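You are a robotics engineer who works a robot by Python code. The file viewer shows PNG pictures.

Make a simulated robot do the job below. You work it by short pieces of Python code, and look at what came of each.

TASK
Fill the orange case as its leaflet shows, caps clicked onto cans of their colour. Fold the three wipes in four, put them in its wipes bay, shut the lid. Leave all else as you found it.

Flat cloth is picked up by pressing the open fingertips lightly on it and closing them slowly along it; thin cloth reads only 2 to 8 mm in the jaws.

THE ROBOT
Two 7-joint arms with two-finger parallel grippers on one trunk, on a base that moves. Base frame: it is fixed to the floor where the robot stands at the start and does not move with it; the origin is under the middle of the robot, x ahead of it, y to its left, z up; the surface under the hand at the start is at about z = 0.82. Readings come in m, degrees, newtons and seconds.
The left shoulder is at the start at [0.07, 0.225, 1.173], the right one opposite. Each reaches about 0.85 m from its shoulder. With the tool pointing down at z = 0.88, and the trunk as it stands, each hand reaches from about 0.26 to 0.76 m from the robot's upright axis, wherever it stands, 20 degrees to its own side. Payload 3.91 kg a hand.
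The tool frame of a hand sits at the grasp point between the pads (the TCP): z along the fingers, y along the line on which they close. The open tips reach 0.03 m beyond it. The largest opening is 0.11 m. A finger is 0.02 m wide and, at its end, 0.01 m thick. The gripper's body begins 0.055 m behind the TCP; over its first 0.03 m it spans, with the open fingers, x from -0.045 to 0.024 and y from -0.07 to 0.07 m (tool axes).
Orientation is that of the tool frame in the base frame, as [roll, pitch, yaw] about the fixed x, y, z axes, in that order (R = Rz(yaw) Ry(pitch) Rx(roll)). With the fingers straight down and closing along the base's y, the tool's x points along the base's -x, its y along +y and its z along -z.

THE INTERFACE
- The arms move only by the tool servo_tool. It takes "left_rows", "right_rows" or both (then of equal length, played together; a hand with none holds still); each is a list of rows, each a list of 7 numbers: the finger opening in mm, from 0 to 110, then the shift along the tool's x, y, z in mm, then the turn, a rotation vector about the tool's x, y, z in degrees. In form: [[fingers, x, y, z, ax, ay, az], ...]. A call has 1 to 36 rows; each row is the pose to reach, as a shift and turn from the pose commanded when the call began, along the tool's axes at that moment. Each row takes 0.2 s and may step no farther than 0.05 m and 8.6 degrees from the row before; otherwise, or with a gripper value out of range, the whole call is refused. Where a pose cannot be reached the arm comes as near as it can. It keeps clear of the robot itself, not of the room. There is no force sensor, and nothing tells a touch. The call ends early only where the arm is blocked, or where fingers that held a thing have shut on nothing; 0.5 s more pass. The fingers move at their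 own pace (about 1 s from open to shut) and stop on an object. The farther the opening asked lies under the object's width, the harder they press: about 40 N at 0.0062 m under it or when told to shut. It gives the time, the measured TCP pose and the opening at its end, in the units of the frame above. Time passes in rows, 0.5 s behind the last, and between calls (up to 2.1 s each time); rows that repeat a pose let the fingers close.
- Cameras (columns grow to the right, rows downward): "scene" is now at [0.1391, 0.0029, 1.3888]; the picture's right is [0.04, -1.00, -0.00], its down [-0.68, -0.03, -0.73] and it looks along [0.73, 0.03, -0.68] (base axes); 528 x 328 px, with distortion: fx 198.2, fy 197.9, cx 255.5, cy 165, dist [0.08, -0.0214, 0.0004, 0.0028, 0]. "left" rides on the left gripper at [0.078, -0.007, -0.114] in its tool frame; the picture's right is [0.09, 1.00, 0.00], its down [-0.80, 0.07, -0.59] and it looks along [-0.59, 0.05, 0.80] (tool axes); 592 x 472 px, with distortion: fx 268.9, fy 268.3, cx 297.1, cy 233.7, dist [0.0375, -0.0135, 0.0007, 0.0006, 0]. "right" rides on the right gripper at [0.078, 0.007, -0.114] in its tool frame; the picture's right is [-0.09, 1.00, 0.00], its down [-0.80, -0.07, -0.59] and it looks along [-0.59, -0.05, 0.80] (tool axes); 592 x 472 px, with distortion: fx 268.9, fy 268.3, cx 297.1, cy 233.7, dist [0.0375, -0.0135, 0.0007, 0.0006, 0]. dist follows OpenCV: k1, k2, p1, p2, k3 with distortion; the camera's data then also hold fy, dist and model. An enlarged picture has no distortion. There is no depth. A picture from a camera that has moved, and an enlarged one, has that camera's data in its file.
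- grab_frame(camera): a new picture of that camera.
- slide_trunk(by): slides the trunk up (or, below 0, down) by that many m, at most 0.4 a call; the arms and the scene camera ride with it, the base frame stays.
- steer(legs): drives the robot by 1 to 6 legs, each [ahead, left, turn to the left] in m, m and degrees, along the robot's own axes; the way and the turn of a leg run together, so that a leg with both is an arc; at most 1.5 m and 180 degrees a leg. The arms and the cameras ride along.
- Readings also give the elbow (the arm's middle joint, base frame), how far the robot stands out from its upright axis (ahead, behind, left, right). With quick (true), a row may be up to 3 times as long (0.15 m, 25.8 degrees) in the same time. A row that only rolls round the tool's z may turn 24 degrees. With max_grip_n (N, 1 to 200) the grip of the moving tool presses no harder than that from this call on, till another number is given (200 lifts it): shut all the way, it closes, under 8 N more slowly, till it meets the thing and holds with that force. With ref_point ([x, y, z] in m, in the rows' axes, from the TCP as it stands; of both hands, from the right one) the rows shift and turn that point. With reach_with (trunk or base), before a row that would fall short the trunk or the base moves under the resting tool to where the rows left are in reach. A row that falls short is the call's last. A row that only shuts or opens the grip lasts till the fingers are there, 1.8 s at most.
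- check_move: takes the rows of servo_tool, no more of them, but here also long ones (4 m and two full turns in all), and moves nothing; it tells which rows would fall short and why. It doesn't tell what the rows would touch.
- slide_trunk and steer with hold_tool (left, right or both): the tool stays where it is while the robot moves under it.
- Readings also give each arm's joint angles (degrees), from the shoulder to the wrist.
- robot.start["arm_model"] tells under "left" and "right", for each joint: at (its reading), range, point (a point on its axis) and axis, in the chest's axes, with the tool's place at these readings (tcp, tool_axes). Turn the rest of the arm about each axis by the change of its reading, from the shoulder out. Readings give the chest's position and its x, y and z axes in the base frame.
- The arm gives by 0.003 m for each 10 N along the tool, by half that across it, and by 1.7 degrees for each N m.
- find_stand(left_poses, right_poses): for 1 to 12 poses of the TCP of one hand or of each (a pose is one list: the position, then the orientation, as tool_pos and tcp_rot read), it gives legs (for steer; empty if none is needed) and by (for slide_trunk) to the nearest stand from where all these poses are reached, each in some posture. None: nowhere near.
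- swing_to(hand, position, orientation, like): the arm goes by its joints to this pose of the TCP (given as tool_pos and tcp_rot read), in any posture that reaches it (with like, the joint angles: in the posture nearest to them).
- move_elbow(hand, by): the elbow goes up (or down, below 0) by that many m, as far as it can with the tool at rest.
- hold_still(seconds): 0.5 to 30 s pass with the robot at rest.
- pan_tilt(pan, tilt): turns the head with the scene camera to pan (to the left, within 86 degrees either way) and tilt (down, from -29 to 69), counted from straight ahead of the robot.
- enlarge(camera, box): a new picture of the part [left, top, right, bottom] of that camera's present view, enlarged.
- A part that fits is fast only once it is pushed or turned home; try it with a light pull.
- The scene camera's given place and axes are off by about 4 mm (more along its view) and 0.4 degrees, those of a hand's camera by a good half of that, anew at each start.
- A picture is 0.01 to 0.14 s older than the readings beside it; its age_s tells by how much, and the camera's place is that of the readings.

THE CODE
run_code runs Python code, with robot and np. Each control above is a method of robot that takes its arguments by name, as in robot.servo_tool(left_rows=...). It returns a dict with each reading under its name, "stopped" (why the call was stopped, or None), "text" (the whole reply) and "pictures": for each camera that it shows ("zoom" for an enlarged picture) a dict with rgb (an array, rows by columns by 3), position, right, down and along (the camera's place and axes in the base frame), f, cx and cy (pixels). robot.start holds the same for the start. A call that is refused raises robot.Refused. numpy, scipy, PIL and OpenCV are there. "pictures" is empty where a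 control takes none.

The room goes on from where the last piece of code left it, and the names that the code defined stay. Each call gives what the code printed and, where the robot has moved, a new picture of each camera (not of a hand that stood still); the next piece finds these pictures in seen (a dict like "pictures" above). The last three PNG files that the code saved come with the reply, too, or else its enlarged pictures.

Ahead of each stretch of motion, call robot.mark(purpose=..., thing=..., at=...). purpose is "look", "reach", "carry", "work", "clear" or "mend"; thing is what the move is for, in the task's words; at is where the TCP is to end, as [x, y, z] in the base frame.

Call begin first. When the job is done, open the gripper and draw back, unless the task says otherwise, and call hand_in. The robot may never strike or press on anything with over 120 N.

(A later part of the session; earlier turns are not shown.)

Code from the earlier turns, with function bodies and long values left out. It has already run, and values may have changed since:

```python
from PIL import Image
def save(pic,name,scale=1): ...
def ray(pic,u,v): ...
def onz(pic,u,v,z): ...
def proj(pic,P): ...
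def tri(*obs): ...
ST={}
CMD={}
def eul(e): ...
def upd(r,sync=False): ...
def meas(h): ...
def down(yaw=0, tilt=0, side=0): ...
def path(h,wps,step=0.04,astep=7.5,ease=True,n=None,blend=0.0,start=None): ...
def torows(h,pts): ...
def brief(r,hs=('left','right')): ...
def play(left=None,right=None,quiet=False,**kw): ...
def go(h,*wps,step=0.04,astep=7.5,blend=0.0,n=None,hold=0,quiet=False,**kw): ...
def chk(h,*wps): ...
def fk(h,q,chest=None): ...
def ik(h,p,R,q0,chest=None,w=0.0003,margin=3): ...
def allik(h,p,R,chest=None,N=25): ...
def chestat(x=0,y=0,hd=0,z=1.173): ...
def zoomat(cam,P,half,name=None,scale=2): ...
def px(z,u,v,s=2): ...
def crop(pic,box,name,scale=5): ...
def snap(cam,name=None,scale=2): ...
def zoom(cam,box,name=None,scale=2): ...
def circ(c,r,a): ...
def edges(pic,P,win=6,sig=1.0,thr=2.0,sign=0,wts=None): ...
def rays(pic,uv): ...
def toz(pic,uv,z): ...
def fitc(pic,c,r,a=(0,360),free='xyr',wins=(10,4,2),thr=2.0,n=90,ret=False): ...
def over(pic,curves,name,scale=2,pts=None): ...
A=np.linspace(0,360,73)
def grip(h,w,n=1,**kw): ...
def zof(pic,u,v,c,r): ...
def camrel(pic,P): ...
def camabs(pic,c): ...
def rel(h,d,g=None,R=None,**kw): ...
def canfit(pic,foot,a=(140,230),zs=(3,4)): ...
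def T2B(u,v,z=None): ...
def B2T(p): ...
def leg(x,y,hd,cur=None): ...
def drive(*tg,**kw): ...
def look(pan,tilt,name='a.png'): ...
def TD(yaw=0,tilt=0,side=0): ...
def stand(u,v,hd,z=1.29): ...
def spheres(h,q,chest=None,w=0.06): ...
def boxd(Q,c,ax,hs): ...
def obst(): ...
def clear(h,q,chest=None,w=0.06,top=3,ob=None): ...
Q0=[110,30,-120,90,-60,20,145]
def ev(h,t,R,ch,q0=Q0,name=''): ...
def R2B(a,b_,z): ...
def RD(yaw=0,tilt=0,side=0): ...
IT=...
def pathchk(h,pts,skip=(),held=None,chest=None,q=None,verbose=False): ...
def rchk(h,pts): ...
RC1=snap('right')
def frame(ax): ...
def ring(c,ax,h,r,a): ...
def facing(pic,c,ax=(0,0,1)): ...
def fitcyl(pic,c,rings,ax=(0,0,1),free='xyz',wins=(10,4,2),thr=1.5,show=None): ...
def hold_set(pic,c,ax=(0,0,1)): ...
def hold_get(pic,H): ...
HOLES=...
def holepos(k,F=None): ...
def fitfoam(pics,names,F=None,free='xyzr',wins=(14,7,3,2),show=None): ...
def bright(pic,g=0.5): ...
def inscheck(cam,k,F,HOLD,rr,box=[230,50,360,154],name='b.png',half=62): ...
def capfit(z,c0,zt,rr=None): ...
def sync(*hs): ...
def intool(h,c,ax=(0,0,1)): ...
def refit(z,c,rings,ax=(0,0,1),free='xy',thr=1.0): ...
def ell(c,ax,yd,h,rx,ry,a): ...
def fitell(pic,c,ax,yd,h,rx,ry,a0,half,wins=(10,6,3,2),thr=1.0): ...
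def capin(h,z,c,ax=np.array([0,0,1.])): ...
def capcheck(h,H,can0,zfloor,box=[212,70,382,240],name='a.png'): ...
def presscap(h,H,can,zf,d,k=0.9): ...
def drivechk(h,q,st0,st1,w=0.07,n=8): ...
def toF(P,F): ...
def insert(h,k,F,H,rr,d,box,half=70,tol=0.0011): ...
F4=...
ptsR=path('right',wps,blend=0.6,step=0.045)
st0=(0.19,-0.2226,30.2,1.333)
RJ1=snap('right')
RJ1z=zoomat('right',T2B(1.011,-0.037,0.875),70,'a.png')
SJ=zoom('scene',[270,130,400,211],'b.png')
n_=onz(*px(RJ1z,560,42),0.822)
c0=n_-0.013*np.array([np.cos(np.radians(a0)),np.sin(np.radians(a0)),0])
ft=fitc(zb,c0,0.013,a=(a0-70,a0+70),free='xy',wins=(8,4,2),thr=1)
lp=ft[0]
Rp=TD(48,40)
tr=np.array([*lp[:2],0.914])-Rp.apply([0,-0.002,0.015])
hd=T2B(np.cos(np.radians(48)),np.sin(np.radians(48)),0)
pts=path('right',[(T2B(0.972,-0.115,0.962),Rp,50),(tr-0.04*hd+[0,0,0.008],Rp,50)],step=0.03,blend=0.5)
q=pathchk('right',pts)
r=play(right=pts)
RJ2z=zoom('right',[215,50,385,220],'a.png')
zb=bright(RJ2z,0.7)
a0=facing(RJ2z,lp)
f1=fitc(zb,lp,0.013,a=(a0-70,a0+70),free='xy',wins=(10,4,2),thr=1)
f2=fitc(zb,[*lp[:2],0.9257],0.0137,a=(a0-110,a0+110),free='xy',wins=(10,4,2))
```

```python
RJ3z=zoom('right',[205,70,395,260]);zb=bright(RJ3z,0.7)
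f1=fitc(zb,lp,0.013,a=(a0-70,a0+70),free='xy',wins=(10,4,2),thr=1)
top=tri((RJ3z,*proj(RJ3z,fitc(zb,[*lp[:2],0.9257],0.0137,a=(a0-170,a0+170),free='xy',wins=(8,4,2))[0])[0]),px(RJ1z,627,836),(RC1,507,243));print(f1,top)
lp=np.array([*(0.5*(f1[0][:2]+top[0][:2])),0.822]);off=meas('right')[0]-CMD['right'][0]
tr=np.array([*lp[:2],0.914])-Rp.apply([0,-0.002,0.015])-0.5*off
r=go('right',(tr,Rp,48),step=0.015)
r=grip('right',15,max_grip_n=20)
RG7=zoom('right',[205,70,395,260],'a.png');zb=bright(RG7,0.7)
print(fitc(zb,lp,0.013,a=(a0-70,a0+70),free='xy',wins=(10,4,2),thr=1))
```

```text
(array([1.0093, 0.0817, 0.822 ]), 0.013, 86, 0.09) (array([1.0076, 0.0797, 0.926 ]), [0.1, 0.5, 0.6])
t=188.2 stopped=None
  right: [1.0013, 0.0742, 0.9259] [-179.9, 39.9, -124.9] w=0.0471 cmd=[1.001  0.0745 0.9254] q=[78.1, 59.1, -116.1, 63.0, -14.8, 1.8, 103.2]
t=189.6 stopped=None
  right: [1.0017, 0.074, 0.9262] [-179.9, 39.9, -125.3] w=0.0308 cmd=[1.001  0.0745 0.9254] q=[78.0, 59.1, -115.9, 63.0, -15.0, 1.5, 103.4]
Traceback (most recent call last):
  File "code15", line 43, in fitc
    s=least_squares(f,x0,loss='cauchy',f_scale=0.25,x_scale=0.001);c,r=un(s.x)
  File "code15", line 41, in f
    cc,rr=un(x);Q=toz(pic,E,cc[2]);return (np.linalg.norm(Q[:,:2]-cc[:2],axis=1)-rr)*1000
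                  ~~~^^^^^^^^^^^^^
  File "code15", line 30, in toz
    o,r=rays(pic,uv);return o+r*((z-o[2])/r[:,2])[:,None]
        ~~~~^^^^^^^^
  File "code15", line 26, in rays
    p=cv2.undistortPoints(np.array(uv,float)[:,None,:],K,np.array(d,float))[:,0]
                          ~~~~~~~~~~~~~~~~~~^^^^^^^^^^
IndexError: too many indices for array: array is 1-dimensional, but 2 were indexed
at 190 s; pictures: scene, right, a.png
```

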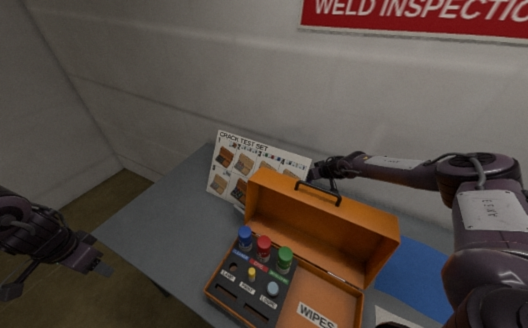

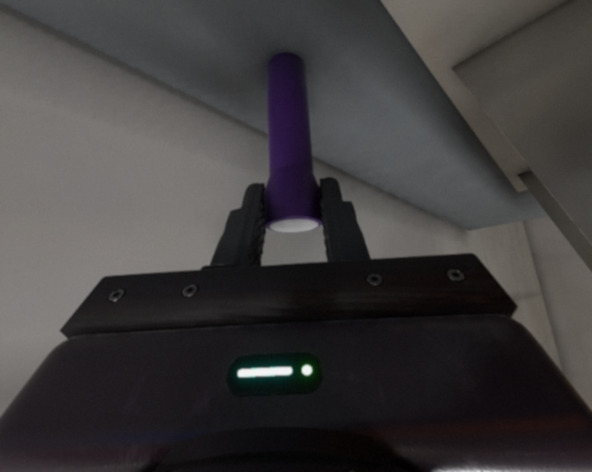

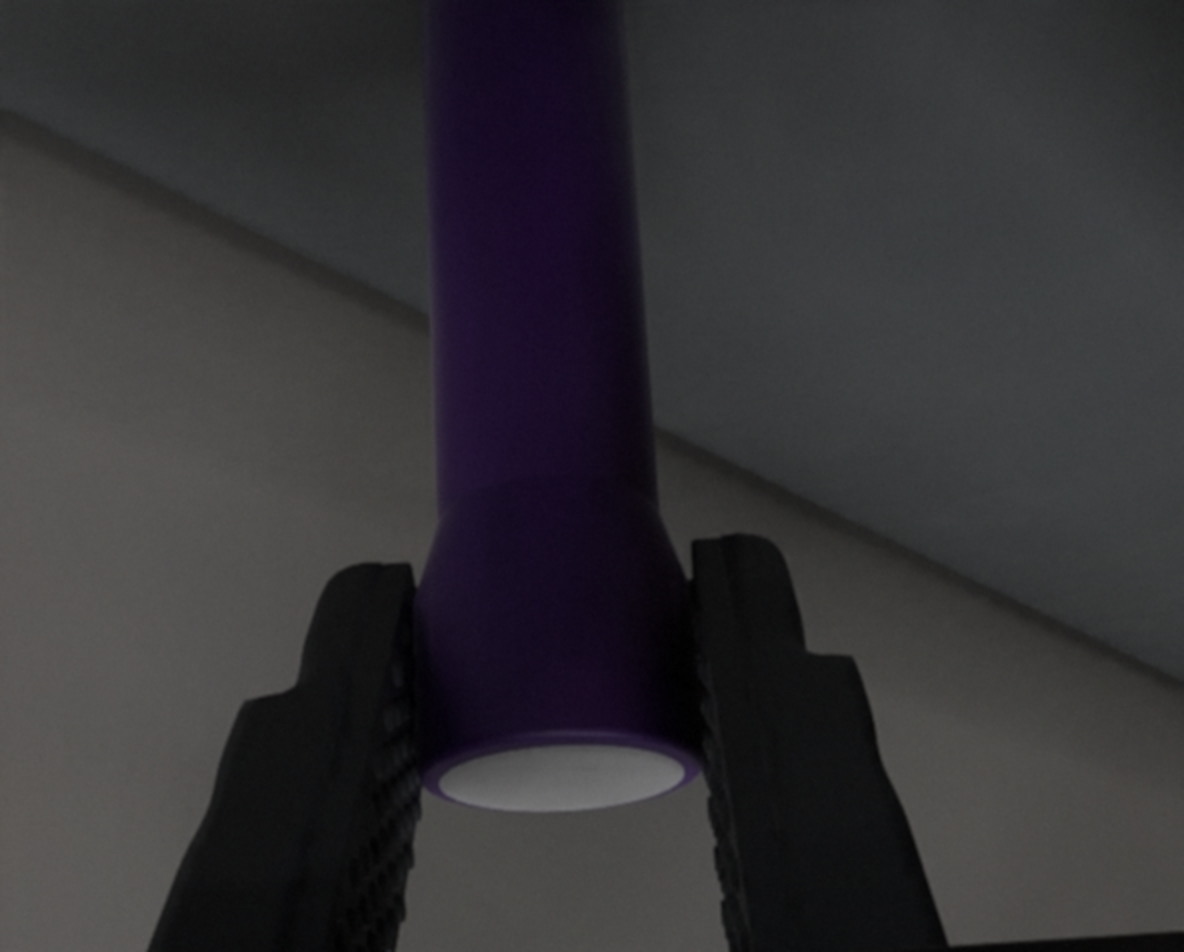

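```python
RG7=zoom('right',[230,15,360,119]);zb=bright(RG7,0.7);a0=facing(RG7,lp)
f1=fitc(zb,lp,0.013,a=(a0-70,a0+70),free='xy',wins=(10,4,2),thr=1);print(f1,fitc(zb,lp,0.013,a=(a0-80,a0+80),wins=(10,4,2),thr=1))
over(zb,[circ(f1[0],0.013,A)],'a.png',1)
HOLD=hold_set(RG7,f1[0]);fR,aR=intool('right',f1[0]);print(fR);del IT['lamp']
held=[(fR+aR*h,0.014) for h in(0.014,0.04,0.065)]
pts=path('right',[(tr-0.035*hd+[0,0,0.018],),(T2B(0.97,-0.115,0.965),),(T2B(0.962,-0.16,1.0),)],step=0.03,blend=0.5)
q=pathchk('right',pts,held=held)
drivechk('right',q,(0.2064,-0.2041,48.7,1.333),st0,w=0.03,n=12)
ch=stand(*st0);FOAM=F4
for yw in(50,60,70):
    R=TD(yw,40);P=holepos('lamp')+[0,0,-0.028]-R.apply(fR)
    qq,e,a=ik('right',P,R,Q0,ch,w=0.0001);pathchk('right',[(P,R,46)],q=qq,chest=ch)
```

```text
(array([1.0089, 0.0818, 0.822 ]), 0.013, 85, 0.1) (array([1.0084, 0.0813, 0.822 ]), np.float64(0.01241), 76, 0.06)
[ 0.0588 -0.0012  0.0867]
n 6 short 0.0 q_end [  88.   87. -114.   89.  -25.   -1.   92.] [(0.025, 'leaf', 'body', 1), (0.034, 'wall', 'body', 0), (0.047, 'lidtop', 'j5', 1), (0.048, 'lidback', 'j5', 1), (0.062, 'leafback', 'body', 0)]
[(0.043, 'lidback', 'cam'), (0.044, 'lidR', 'cam'), (0.044, 'lidback', 'cam'), (0.045, 'lidR', 'cam')] ends [ 0.9159 -0.4204  1.0008]
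n 1 short 0.0 q_end [  88.   -2. -126.  100.  -46.  -46.  166.] [(0.023, 'bluecan', 'finger', 0), (0.029, 'paint', 'finger', 0), (0.043, 'redcan', 'finger', 0), (0.066, 'greencan', 'body', 0), (0.086, 'loupe', 'body', 0)]
n 1 short 0.0 q_end [  91.    3. -129.  103.  -31.  -44.  149.] [(0.02, 'bluecan', 'finger', 0), (0.032, 'paint', 'finger', 0), (0.033, 'redcan', 'body', 0), (0.057, 'greencan', 'body', 0), (0.072, 'loupe', 'cam', 0)]
n 1 short 0.0 q_end [  92.    7. -132.  105.  -20.  -38.  132.] [(0.017, 'bluecan', 'finger', 0), (0.023, 'redcan', 'body', 0), (0.035, 'paint', 'finger', 0), (0.05, 'greencan', 'body', 0), (0.06, 'loupe', 'cam', 0)]
at 190 s; pictures: a.png
```

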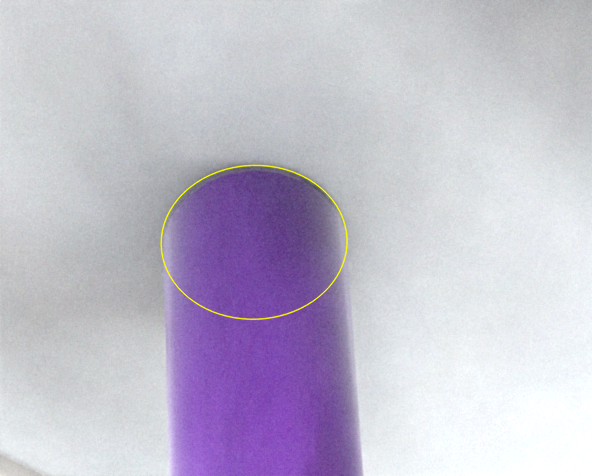

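```python
Rd=TD(58,40);hov=holepos('lamp')+[0,0,0.012]-Rd.apply(fR)
robot.mark(purpose='carry',thing='lamp',at=list(hov-[0,0,0.04]))
r=play(right=pts)
r=drive((0.19,-0.22,30));print(B2T(meas('right')[0]))
wps=[(T2B(0.74,-0.46,0.995),TD(28,18)),(T2B(0.595,-0.40,0.99),TD(36,2)),(T2B(0.555,-0.25,1.01),TD(46,6)),(T2B(0.52,-0.07,1.04),TD(55,25)),(hov+[0,0,0.06]+T2B(0,-0.005,0),Rd),(hov+[0,0,0.012],Rd),(hov,Rd)]
ptsR=path('right',wps,blend=0.7,step=0.045)
q=pathchk('right',ptsR,held=held);rchk('right',ptsR)
print(min((p+R.apply(fR))[2] for p,R,g in ptsR[:-4]))
```

```text
t=191.3 stopped=None
  right: [0.9746, -0.0454, 1.0002] [-180.0, 40.0, -125.4] w=0.0308 cmd=[ 0.9742 -0.045   1.    ] q=[86.6, 88.0, -111.6, 89.8, -24.8, -1.8, 92.0]
legs [[-0.0229, -0.0019, -18.7]] took 1.9 at [ 0.1903 -0.2221] 29.7 stopped None
[ 0.9196 -0.4246  1.    ]
n 21 short 0.0 q_end [  81.   12. -112.  107.  -46.  -50.  142.] [(0.016, 'paint', 'held', 17), (0.032, 'bluecan', 'finger', 20), (0.048, 'loupe', 'held', 15), (0.048, 'redcan', 'held', 17), (0.054, 'lidR', 'body', 10)]
every row is in reach
0.8931225774048913
at 193 s; pictures: scene, right, left
```

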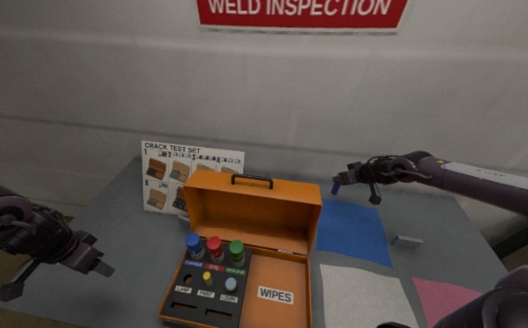

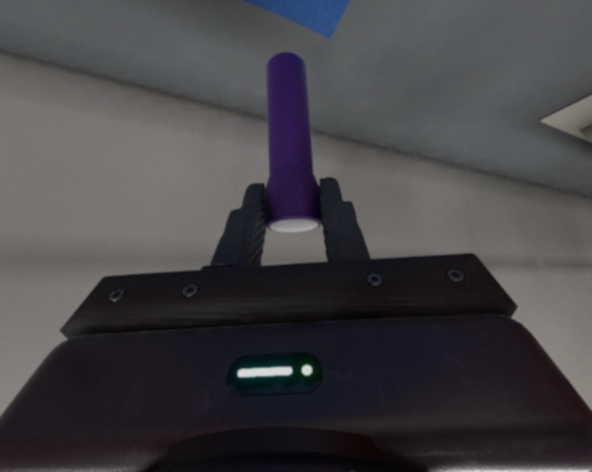

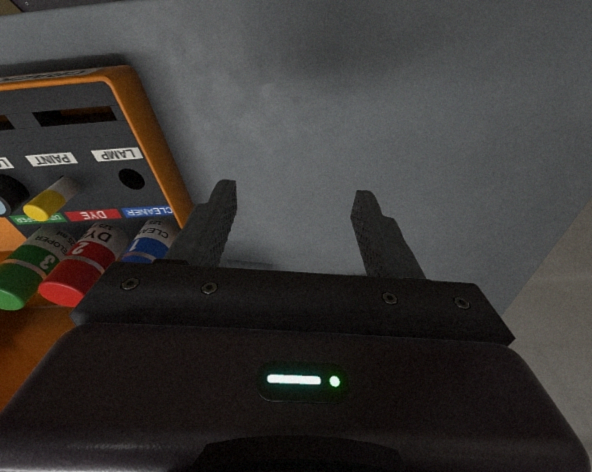

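```python
RG8=zoom('right',[230,15,360,119]);foot,ax=hold_get(RG8,HOLD);zb=bright(RG8,0.7)
fb=refit(zb,foot,[(0,0.0128,70)],ax);print(foot,fb)
HOLD=hold_set(RG8,fb[0],ax)
wps=[(T2B(0.74,-0.46,0.995),TD(28,18)),(T2B(0.595,-0.40,0.99),TD(36,2)),(T2B(0.555,-0.25,1.01),TD(46,6)),(T2B(0.52,-0.07,1.05),TD(55,25)),(hov+[0,0,0.072],Rd),(hov+[0,0,0.012],Rd),(hov,Rd)]
ptsR=path('right',wps,blend=0.7,step=0.045)
q=pathchk('right',ptsR,held=held)
t=robot.check_move(right_rows=torows('right',ptsR))['text'];print(t)
if 'every row' in t:
    r=play(right=ptsR)
    d,z=inscheck('right','lamp',F4,HOLD,0.0128,box=[230,10,350,106],half=80)
    LZ=zoomat('left',holepos('lamp')+[0,0,0.01],50);save(bright(LZ),'a.png',2)
```

```text
[ 0.9726 -0.3076  0.896 ] (array([ 0.9731, -0.3072,  0.896 ]), array([-0.0002, -0.0028,  1.    ]), 58, 58, 0.094)
n 21 short 0.0 q_end [  82.   12. -112.  107.  -46.  -50.  143.] [(0.03, 'paint', 'held', 17), (0.032, 'bluecan', 'finger', 20), (0.051, 'redcan', 'held', 17), (0.054, 'lidR', 'body', 9), (0.056, 'greencan', 'held', 15)]
every row is in reach
t=198.4 stopped=None
  right: [0.5085, 0.1232, 0.9704] [-179.8, 39.8, -115.2] w=0.0308 cmd=[0.5084 0.1231 0.9707] q=[84.4, 10.4, -114.3, 108.2, -46.4, -49.0, 146.7]
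hole (array([0.514 , 0.1335, 0.8545]), 0.01367, 84, 0.05) foot [0.5146 0.1324 0.8662] [0.0001 0.0031 1.    ] d [-0.0006  0.0011 -0.0117]
at 198 s; pictures: scene, right, b.png, a.png
```

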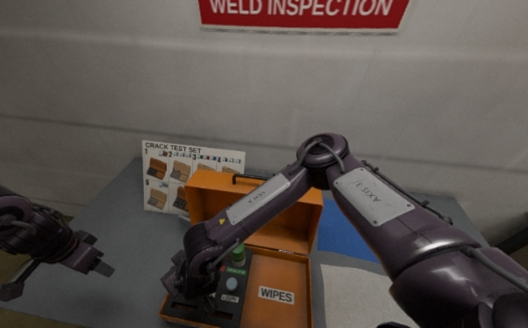

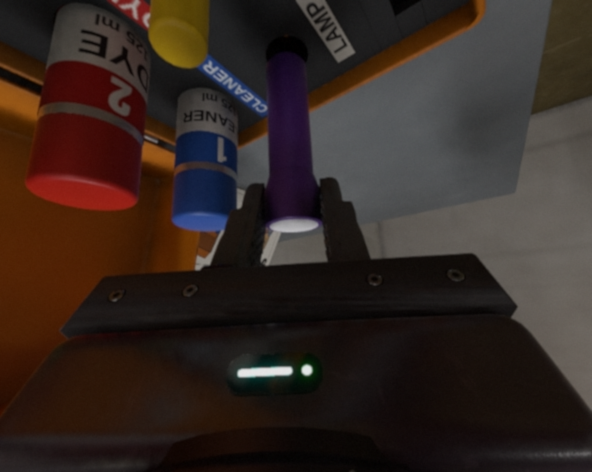

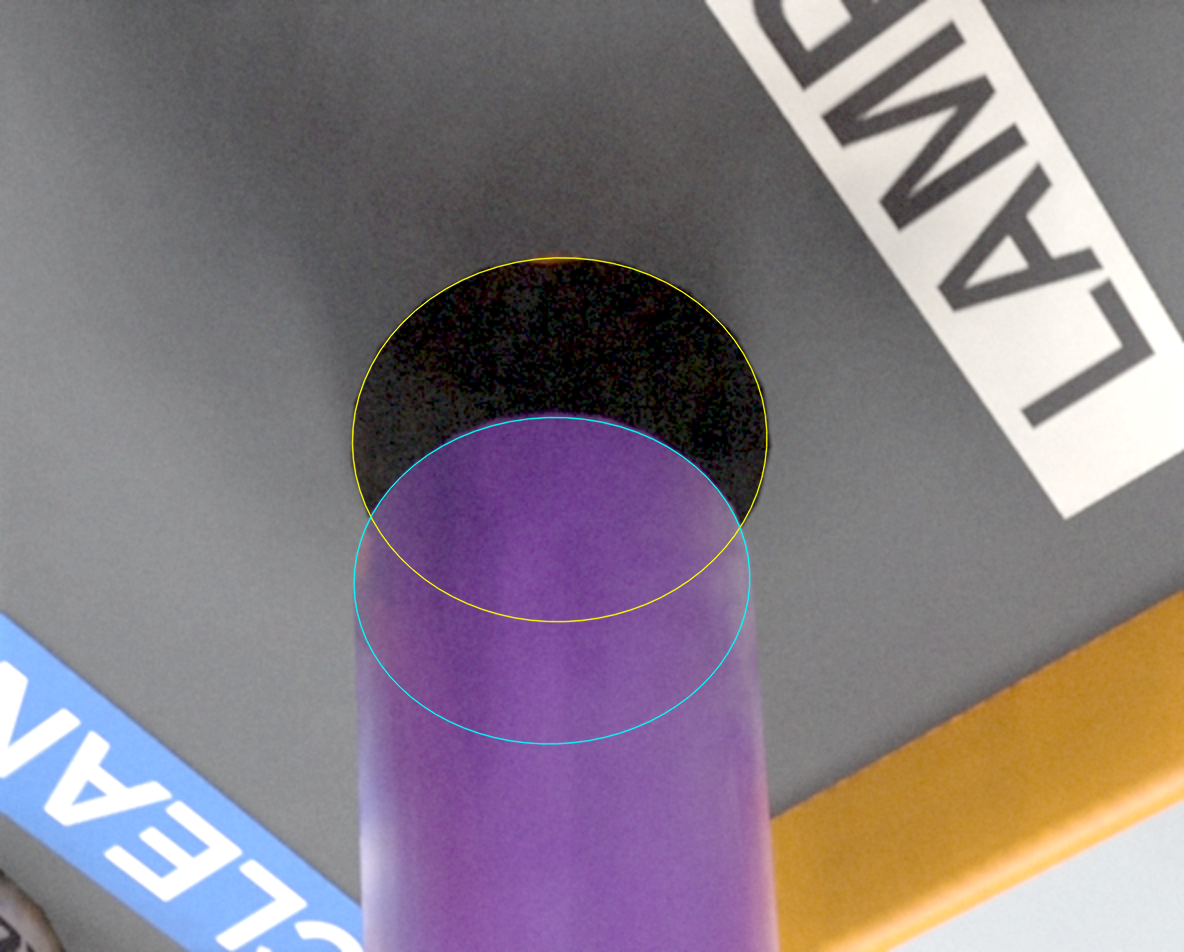

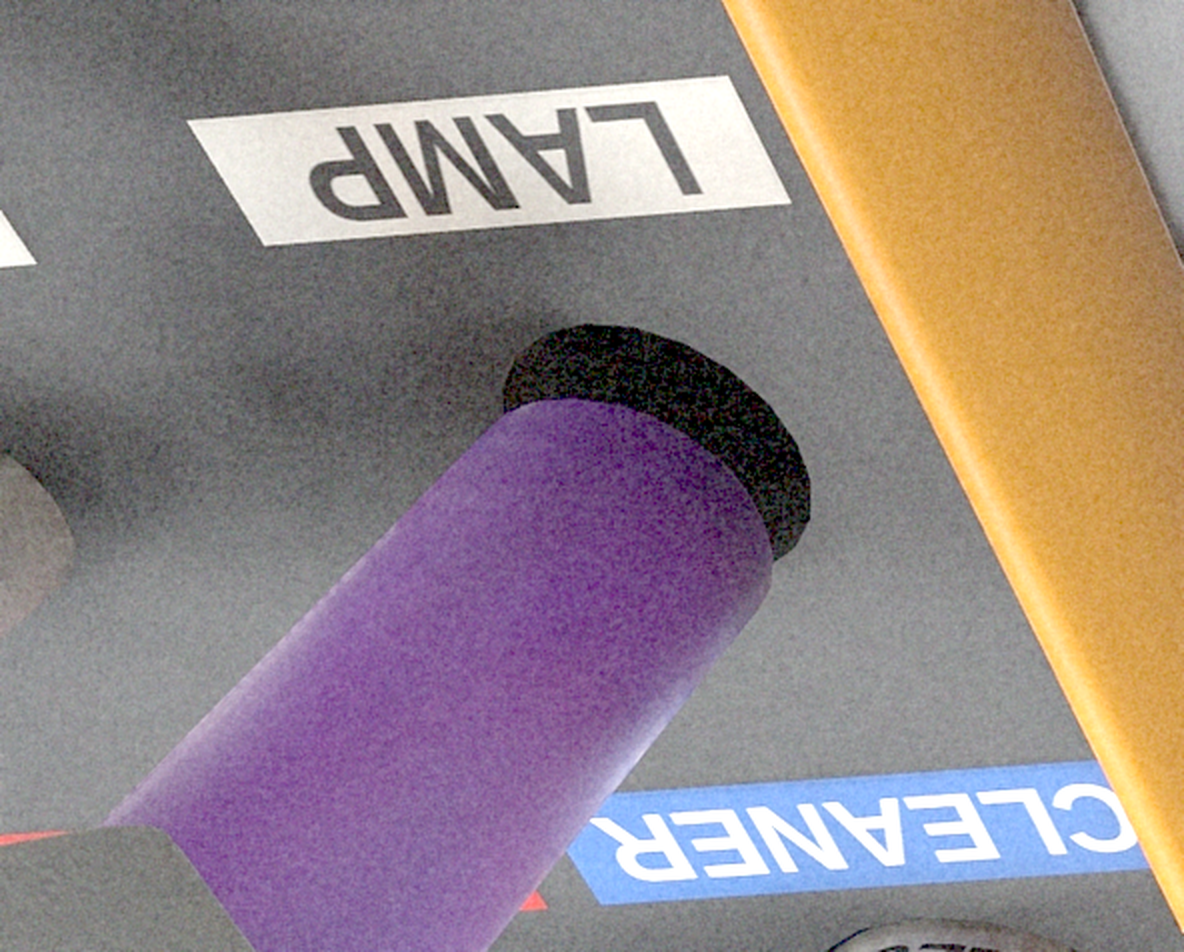

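```python
def two(zs,k,F,rr,h0,half=80):
    Ds=[]
    for z in zs:
        zb=bright(z);c=holepos(k,F);a0=facing(z,c)
        hl=fitc(zb,c,HOLES[k][2],a=(a0-half,a0+half),free='xy',wins=(16,8,3,2),thr=1)
        f=fitc(zb,hl[0]+[0,0,h0],rr,a=(a0-70,a0+70),free='xy',wins=(10,6,3,2),thr=1)
        dirn=f[0]-z['position'];dirn/=dirn[2]
        Ds.append((f[0]-hl[0],dirn));print(hl,f)
    (p1,d1),(p2,d2)=Ds
    t=np.linalg.lstsq((d1-d2)[:2,None],(p2-p1)[:2],rcond=None)[0][0]
    print('rel',p1+d1*t,p2+d2*t);return -(p1+d1*t+p2+d2*t)/2
d=two([z,LZ],'lamp',F4,0.0129,0.0117)
r=rel('right',[d[0]*0.8,d[1]*0.8,d[2]+0.0035],n=3)
z=zoom('right',[230,10,350,106]);LZ=zoomat('left',holepos('lamp')+[0,0,0.01],50);save(bright(LZ),'a.png',2);save(bright(z),'b.png',2)
```

```text
(array([0.514 , 0.1335, 0.8545]), 0.01367, 86, 0.06) (array([0.5145, 0.1324, 0.8662]), 0.0129, 83, 0.11)
(array([0.5169, 0.1328, 0.8545]), 0.01367, 88, 0.04) (array([0.5169, 0.1352, 0.8662]), 0.0129, 89, 0.13)
rel [0.0016 0.0008 0.0095] [0.0014 0.0008 0.0095]
t=199.5 stopped=None
  right: [0.5066, 0.1227, 0.964] [-179.8, 39.8, -115.2] w=0.0308 cmd=[0.5072 0.1224 0.9647] q=[83.7, 10.1, -115.0, 107.7, -45.2, -49.5, 146.0]
at 199 s; pictures: scene, right, a.png, b.png
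```

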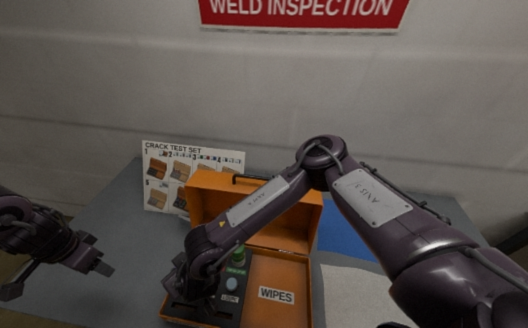

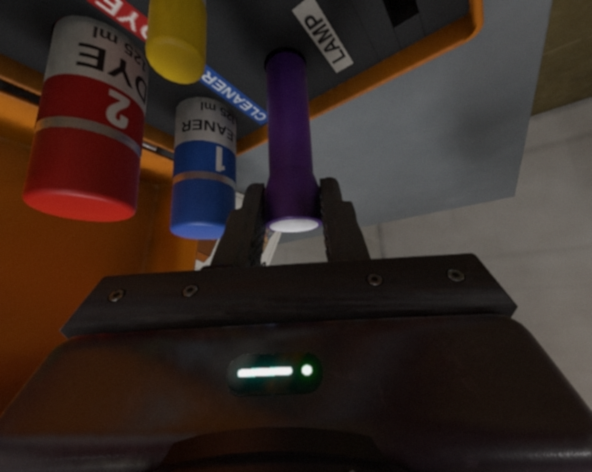

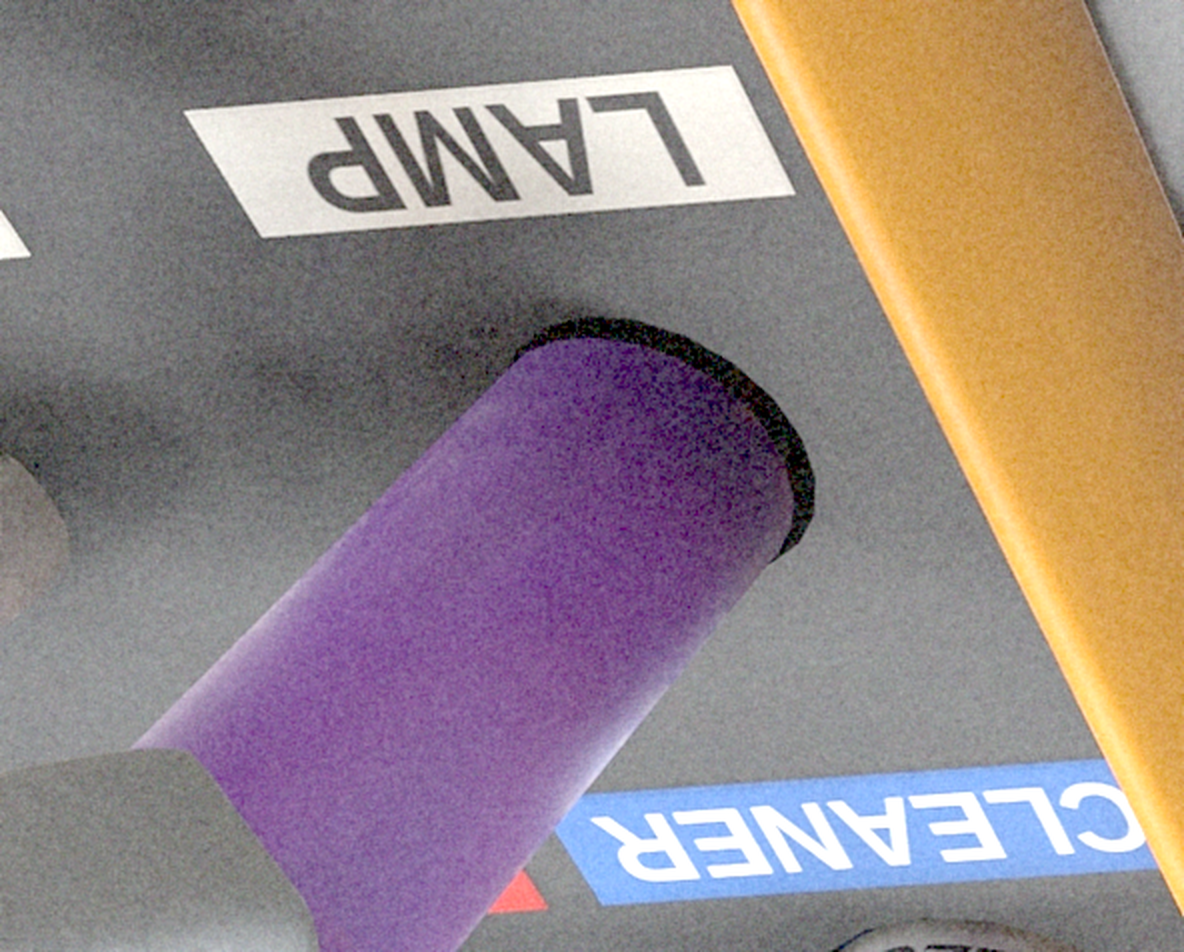

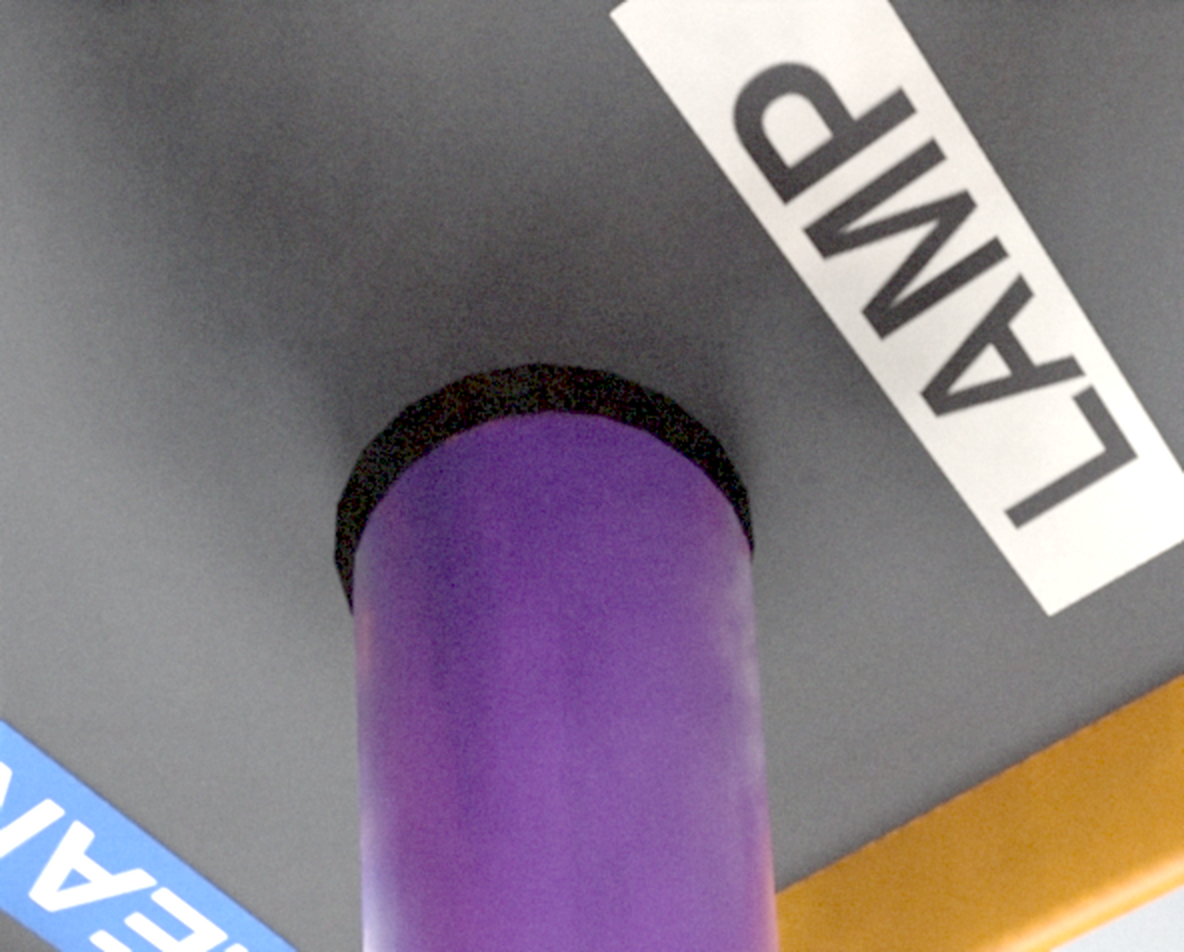

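```python
p=CMD['right'][0]+Rd.apply([0,-0.0004,0]);e0=meas('right')[0][2]-p[2]
r=go('right',(p+[0,0,-0.001],),(p+[0,0,-0.009],),step=0.003)
lag=meas('right')[0][2]-CMD['right'][0][2]-e0;print('lag',lag)
z=zoom('right',[230,10,350,106]);LZ=zoomat('left',holepos('lamp')+[0,0,0.01],50);save(bright(LZ),'a.png',1);save(bright(z),'b.png',1)
```

```text
t=200.8 stopped=None
  right: [0.5069, 0.1224, 0.955] [-179.8, 39.8, -115.2] w=0.0308 cmd=[0.5076 0.1223 0.9557] q=[83.0, 9.9, -116.2, 106.8, -43.0, -49.9, 144.6]
lag 0.0
at 201 s; pictures: scene, right, a.png, b.png
```

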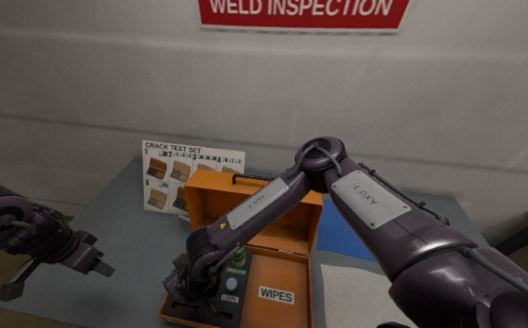

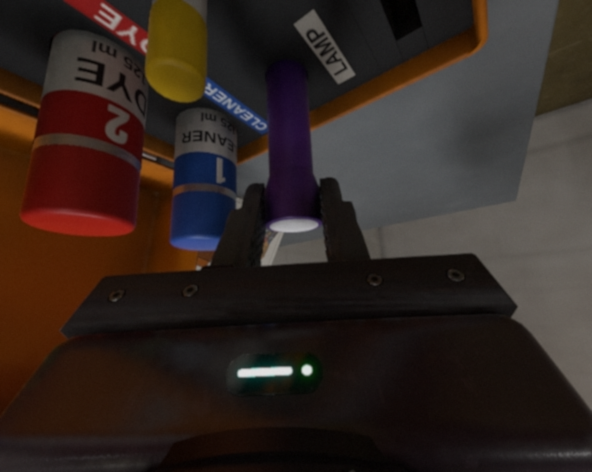

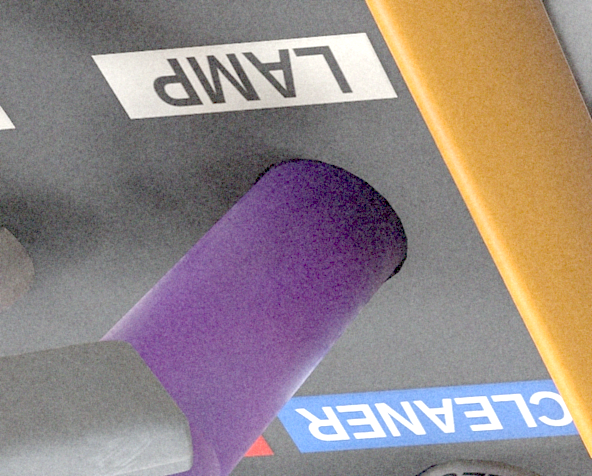

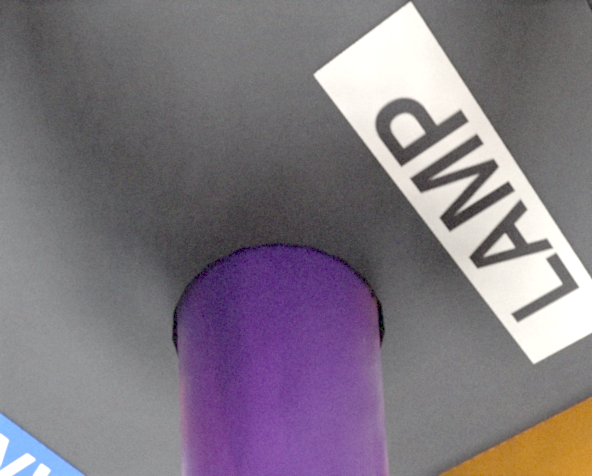

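```python
r=rel('right',[0,0,-0.0235],step=0.008)
robot.mark(purpose='clear',thing='lamp',at=list(T2B(0.5,0.0,1.0)))
r=grip('right',45,quiet=True)
IT['lamp']=(0.526,0.070,0.016,0.931)
p,R=CMD['right']
Rb2=TD(90,8);b2=T2B(0.777,-0.654,0.886)
wps=[(p+R.apply([0,0,-0.03])+[0,0,0.035],None,45),(T2B(0.50,-0.1,1.0),TD(58,20),42),(T2B(0.55,-0.3,0.985),TD(60,3),40),(T2B(0.62,-0.5,0.98),TD(72,0),38),(T2B(0.76,-0.65,0.965),Rb2,36),(b2+Rb2.apply([0,0,-0.06]),Rb2,36)]
ptsR=path('right',wps,blend=0.6,step=0.045)
q=pathchk('right',ptsR[1:]);rchk('right',ptsR)
pathchk('right',path('right',[(b2,Rb2,30)],start=ptsR[-1][:2]),skip=('block2',),q=q)
sync('left')
Rb1=TD(-102.7,20);b1=T2B(0.714,0.168,0.865)-Rb1.apply([0,0,0.022])
ptsL=path('left',[(T2B(0.62,0.26,0.99),TD(-70,15),45),(b1+Rb1.apply([0,0,-0.06]),Rb1,36)],blend=0.8)
q=pathchk('left',ptsL);rchk('left',ptsL)
pathchk('left',path('left',[(b1,Rb1,30)],start=ptsL[-1][:2]),skip=('block1',),q=q)
ch=stand(*st0)
for h,P,R in(('right',T2B(0.4555,-0.056,0.89),TD(90,8)),('left',T2B(0.4555,0.062,0.89),TD(-90,20))):
    qq,e,a=ik(h,P,R,[90,30,-120,110,-60,-10,100],ch,w=0.0001);pathchk(h,[(P,R,22)],q=qq,chest=ch)
```

```text
t=201.9 stopped=None
  right: [0.5069, 0.1231, 0.9317] [-179.8, 39.8, -115.2] w=0.0308 cmd=[0.5076 0.1223 0.9322] q=[81.3, 9.0, -119.4, 104.1, -37.3, -50.3, 141.1]
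n 20 short 0.0 q_end [  89.   92. -118.   62.  -63.   21.    3.] [(0.032, 'lamp', 'finger', 0), (0.04, 'redcan', 'finger', 1), (0.043, 'bluecan', 'finger', 0), (0.046, 'block2', 'finger', 19), (0.049, 'greencan', 'finger', 2)]
every row is in reach
n 3 short 0.0 q_end [  79.   85. -125.   60.  -46.   28.   13.] [(0.219, 'wall', 'body', 0), (0.297, 'lidR', 'j5', 2), (0.297, 'lidtop', 'j5', 2), (0.298, 'lidback', 'j5', 2), (0.411, 'handle', 'upper', 2)]
n 14 short 0.0169 q_end [  82.   -5. -146.   18.  -41.   63.   13.] [(0.045, 'lidL', 'body', 13), (0.047, 'block1', 'finger', 13), (0.05, 'lidback', 'body', 13), (0.056, 'leaf', 'finger', 13), (0.058, 'lidtop', 'body', 13)]
left hand would fall short: row 12, 13, 14 (row 12: joint 3 at its end (1 is at the shoulder); short by 0.005 m and 1.0 degrees; the last pose is in reach with the trunk moved by -0.1 m; with reach_with the robot looks for a place from which the rows are in reach)
n 3 short 0.0198 q_end [  75.   -6. -146.   15.  -37.   60.   16.] [(0.024, 'lidL', 'body', 2), (0.03, 'lidtop', 'j5', 2), (0.031, 'lidback', 'body', 2), (0.038, 'leaf', 'finger', 2), (0.067, 'bluecan', 'body', 2)]
n 1 short 0.0 q_end [  79.   14. -116.  108.  -58.  -23.  120.] [(0.023, 'loupe', 'finger', 0), (0.04, 'paint', 'body', 0), (0.056, 'greencan', 'body', 0), (0.062, 'redcan', 'body', 0), (0.08, 'lamp', 'body', 0)]
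n 1 short 0.0 q_end [  91.   35. -131.  103.  -39.    9.   35.] [(0.007, 'lamp', 'body', 0), (0.054, 'paint', 'finger', 0), (0.056, 'bluecan', 'body', 0), (0.075, 'redcan', 'body', 0), (0.107, 'loupe', 'finger', 0)]
at 203 s; pictures: scene, right
```

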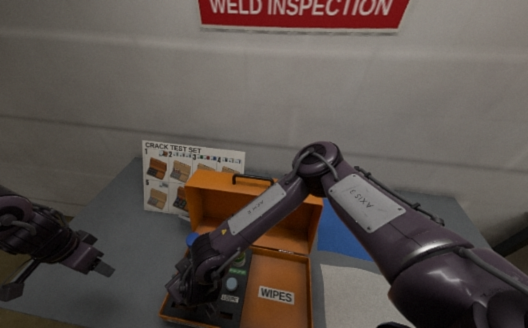

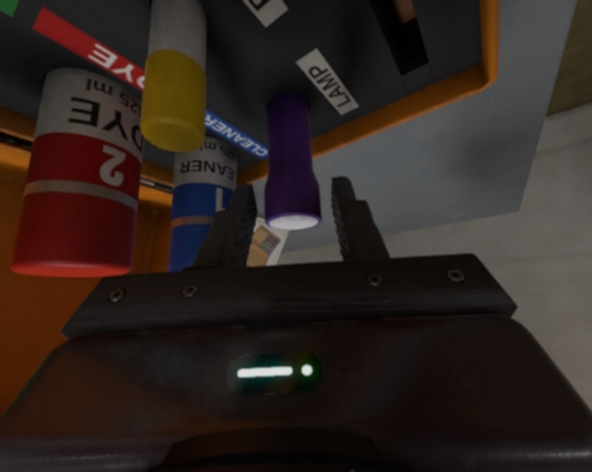

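```python
for st in[(0.19,-0.222,18,1.333),(0.17,-0.2,15,1.333),(0.17,-0.2,15,1.29)]:
    ch=stand(*st);print(st)
    for h,P,R,sk in(('right',b2,Rb2,'block2'),('right',T2B(0.4555,-0.056,0.89),TD(90,8),''),('right',T2B(0.4555,-0.056,0.96),TD(90,8),''),('left',b1,Rb1,'block1'),('left',T2B(0.4555,0.062,0.89),TD(-90,20),''),('left',T2B(0.4555,0.062,0.98),TD(-90,20),'')):
        qq,e,a=ik(h,P,R,[90,30,-120,90,-60,0,60],ch,w=0.0001);print(h,end=' ');pathchk(h,[(P,R,22)],q=qq,chest=ch,skip=(sk,))
```

```text
(0.19, -0.222, 18, 1.333)
right n 1 short 0.0 q_end [  87.   65. -136.   55.  -44.   32.   20.] [(0.219, 'wall', 'body', 0), (0.293, 'lidR', 'j5', 0), (0.293, 'lidtop', 'j5', 0), (0.295, 'lidback', 'j5', 0), (0.434, 'handle', 'j5', 0)]
right n 1 short 0.0 q_end [  74.    4. -111.   98.  -63.  -22.  110.] [(0.023, 'loupe', 'finger', 0), (0.04, 'paint', 'body', 0), (0.056, 'greencan', 'body', 0), (0.062, 'redcan', 'body', 0), (0.08, 'lamp', 'body', 0)]
right n 1 short 0.0 q_end [  83.    4. -106.  107.  -69.  -15.  119.] [(0.053, 'loupe', 'finger', 0), (0.055, 'paint', 'finger', 0), (0.09, 'greencan', 'body', 0), (0.097, 'redcan', 'body', 0), (0.106, 'lamp', 'finger', 0)]
left n 1 short 0.0032 q_end [  75.    5. -146.   16.  -40.   64.   13.] [(0.025, 'lidtop', 'j5', 0), (0.026, 'leaf', 'finger', 0), (0.026, 'lidL', 'j5', 0), (0.03, 'lidback', 'body', 0), (0.083, 'bluecan', 'body', 0)]
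left n 1 short 0.0 q_end [  87.   56. -127.  112.  -42.    2.   32.] [(0.007, 'lamp', 'body', 0), (0.054, 'paint', 'finger', 0), (0.056, 'bluecan', 'body', 0), (0.075, 'redcan', 'body', 0), (0.107, 'loupe', 'finger', 0)]
left n 1 short 0.0 q_end [  97.   64. -121.  122.  -55.    6.   37.] [(0.036, 'lamp', 'finger', 0), (0.07, 'paint', 'finger', 0), (0.098, 'bluecan', 'finger', 0), (0.109, 'redcan', 'finger', 0), (0.129, 'loupe', 'finger', 0)]
(0.17, -0.2, 15, 1.333)
right n 1 short 0.0 q_end [  83.   54. -142.   42.  -38.   43.   24.] [(0.219, 'wall', 'body', 0), (0.281, 'lidR', 'j5', 0), (0.281, 'lidtop', 'j5', 0), (0.283, 'lidback', 'j5', 0), (0.419, 'handle', 'fore', 0)]
right n 1 short 0.0 q_end [  75.    6. -111.   99.  -62.  -20.  105.] [(0.023, 'loupe', 'finger', 0), (0.04, 'paint', 'body', 0), (0.056, 'greencan', 'body', 0), (0.062, 'redcan', 'body', 0), (0.08, 'lamp', 'body', 0)]
right n 1 short 0.0 q_end [  84.    7. -107.  107.  -68.  -14.  114.] [(0.053, 'loupe', 'finger', 0), (0.055, 'paint', 'finger', 0), (0.09, 'greencan', 'body', 0), (0.097, 'redcan', 'body', 0), (0.106, 'lamp', 'finger', 0)]
left n 1 short 0.0024 q_end [  74.    6. -146.   16.  -39.   65.   16.] [(0.026, 'leaf', 'finger', 0), (0.027, 'lidtop', 'j5', 0), (0.028, 'lidL', 'j5', 0), (0.031, 'lidback', 'body', 0), (0.085, 'bluecan', 'body', 0)]
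left n 1 short 0.0 q_end [  86.   55. -127.  112.  -41.    0.   35.] [(0.007, 'lamp', 'body', 0), (0.054, 'paint', 'finger', 0), (0.056, 'bluecan', 'body', 0), (0.075, 'redcan', 'body', 0), (0.107, 'loupe', 'finger', 0)]
left n 1 short 0.0 q_end [  96.   63. -120.  123.  -54.    5.   41.] [(0.036, 'lamp', 'finger', 0), (0.07, 'paint', 'finger', 0), (0.098, 'bluecan', 'finger', 0), (0.109, 'redcan', 'finger', 0), (0.129, 'loupe', 'finger', 0)]
(0.17, -0.2, 15, 1.29)
right n 1 short 0.0 q_end [  92.   58. -142.   48.  -47.   40.   18.] [(0.219, 'wall', 'body', 0), (0.283, 'lidR', 'j5', 0), (0.283, 'lidtop', 'j5', 0), (0.285, 'lidback', 'j5', 0), (0.425, 'handle', 'j5', 0)]
right n 1 short 0.0 q_end [  80.    6. -109.  104.  -65.  -17.  110.] [(0.023, 'loupe', 'finger', 0), (0.04, 'paint', 'body', 0), (0.056, 'greencan', 'body', 0), (0.062, 'redcan', 'body', 0), (0.08, 'lamp', 'body', 0)]
right n 1 short 0.0 q_end [  90.    7. -103.  111.  -71.   -9.  118.] [(0.053, 'loupe', 'finger', 0), (0.055, 'paint', 'finger', 0), (0.09, 'greencan', 'body', 0), (0.097, 'redcan', 'body', 0), (0.106, 'lamp', 'finger', 0)]
left n 1 short 0.0 q_end [  83.   10. -144.   27.  -44.   62.   14.] [(0.022, 'leaf', 'body', 0), (0.03, 'lidtop', 'j5', 0), (0.031, 'lidL', 'j5', 0), (0.031, 'lidback', 'body', 0), (0.087, 'bluecan', 'body', 0)]
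left n 1 short 0.0 q_end [  91.   59. -124.  117.  -47.    2.   38.] [(0.007, 'lamp', 'body', 0), (0.054, 'paint', 'finger', 0), (0.056, 'bluecan', 'body', 0), (0.075, 'redcan', 'body', 0), (0.107, 'loupe', 'finger', 0)]
left n 1 short 0.0 q_end [ 101.   65. -116.  126.  -61.    9.   45.] [(0.036, 'lamp', 'finger', 0), (0.07, 'paint', 'finger', 0), (0.098, 'bluecan', 'finger', 0), (0.109, 'redcan', 'finger', 0), (0.129, 'loupe', 'finger', 0)]
at 203 s; pictures: none, as the robot has not moved
```

```python
wps=[(p+R.apply([0,0,-0.03])+[0,0,0.035],None,45),(T2B(0.50,-0.1,1.005),TD(58,20),42),(T2B(0.57,-0.29,1.0),TD(68,5),40)]
ptsR=path('right',wps,blend=0.6,step=0.045)
q=pathchk('right',ptsR[1:]);st2=(0.20,-0.19,12,1.333)
drivechk('right',q,st0,st2,w=0.04);drivechk('left',ST['left_joint angles'],st0,st2,w=0.07)
t=robot.check_move(right_rows=torows('right',ptsR))['text'];print(t)
if 'every row' in t:
    r=play(right=ptsR)
    robot.mark(purpose='reach',thing='the two test blocks',at=list(b2))
    r=drive(st2[:3]);print(B2T(meas('left')[0]),B2T(meas('right')[0]))
    ptsR=path('right',[(T2B(0.68,-0.58,0.98),TD(78,5),38),(b2+Rb2.apply([0,0,-0.06]),Rb2,36)],blend=0.8)
    ptsL=path('left',[(T2B(0.66,0.235,0.985),TD(-70,15),50),(b1+Rb1.apply([0,0,-0.06]),Rb1,36)],blend=0.8)
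    q=pathchk('right',ptsR);pathchk('right',path('right',[(b2,Rb2,30)],start=ptsR[-1][:2]),skip=('block2',),q=q);rchk('right',ptsR+[(b2,Rb2,30)])
    q=pathchk('left',ptsL);pathchk('left',path('left',[(b1,Rb1,30)],start=ptsL[-1][:2]),skip=('block1',),q=q);rchk('left',ptsL+[(b1,Rb1,30)])
```

```text
n 10 short 0.0 q_end [  98.   77. -118.  140.  -70.  -16.  111.] [(0.029, 'bluecan', 'finger', 0), (0.032, 'lamp', 'finger', 0), (0.039, 'redcan', 'finger', 1), (0.043, 'lidR', 'body', 9), (0.046, 'lidtop', 'body', 9)]
[(0.047, 'lidR', 'body'), (0.049, 'lidR', 'body'), (0.05, 'lidtop', 'body'), (0.052, 'lidtop', 'body')] ends [ 0.5358 -0.3732  0.9993]
[(0.069, 'lidL', 'body'), (0.069, 'lidtop', 'body'), (0.088, 'lidL', 'body'), (0.089, 'lidtop', 'body')] ends [0.6102 0.1853 1.0217]
every row is in reach
t=206.0 stopped=None
  right: [0.6001, -0.2212, 1.0] [-179.9, 5.3, -105.2] w=0.0419 cmd=[ 0.6003 -0.2205  1.    ] q=[94.0, 77.6, -114.0, 140.3, -71.1, -17.0, 111.1]
legs [[0.0205, 0.0267, -17.7]] took 1.6 at [ 0.2025 -0.1894] 10.9 stopped None
[0.6231 0.1831 1.019 ] [ 0.5387 -0.3737  1.0003]
n 11 short 0.0 q_end [  88.   62. -121.   49.  -62.   28.    4.] [(0.046, 'block2', 'finger', 10), (0.11, 'lidR', 'body', 0), (0.113, 'lidtop', 'body', 0), (0.178, 'lidback', 'body', 1), (0.219, 'wall', 'body', 10)]
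n 3 short 0.0 q_end [  77.   57. -120.   43.  -54.   31.    8.] [(0.219, 'wall', 'body', 0), (0.292, 'lidtop', 'j5', 2), (0.293, 'lidR', 'j5', 2), (0.293, 'lidback', 'j5', 2), (0.431, 'handle', 'fore', 2)]
every row is in reach
n 12 short 0.0 q_end [  90.   28. -132.   49.  -53.   46.    8.] [(0.042, 'leaf', 'finger', 11), (0.044, 'block1', 'finger', 11), (0.051, 'lidL', 'body', 11), (0.052, 'lidback', 'body', 11), (0.058, 'lidtop', 'body', 0)]
n 3 short 0.0 q_end [  83.   24. -130.   45.  -48.   43.   10.] [(0.02, 'leaf', 'finger', 2), (0.031, 'lidL', 'body', 2), (0.031, 'lidback', 'body', 2), (0.052, 'lidtop', 'j5', 2), (0.087, 'bluecan', 'body', 2)]
every row is in reach
at 208 s; pictures: scene, right, left
```

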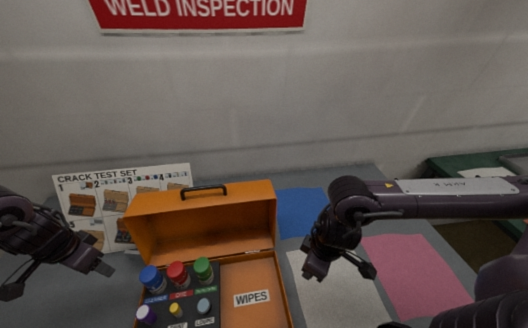

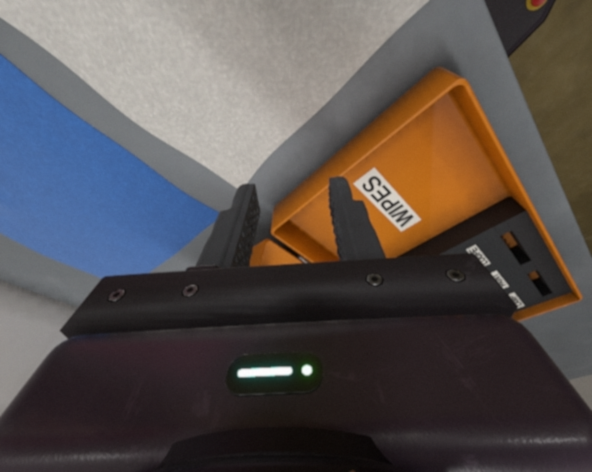

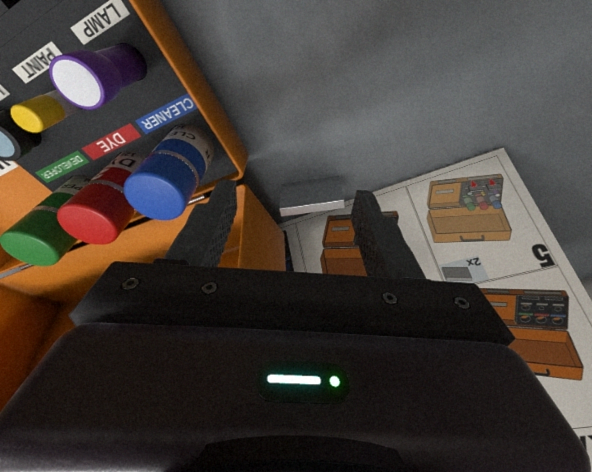

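```python
LK0=zoom('left',[250,150,380,254]);save(bright(LK0),'a.png',2)
LK1=zoom('left',[400,160,560,288]);im=Image.fromarray(bright(LK1)['rgb']).rotate(180);im.resize((1184,im.height*2)).save('b.png')
```

```text
at 208 s; pictures: a.png, b.png
```

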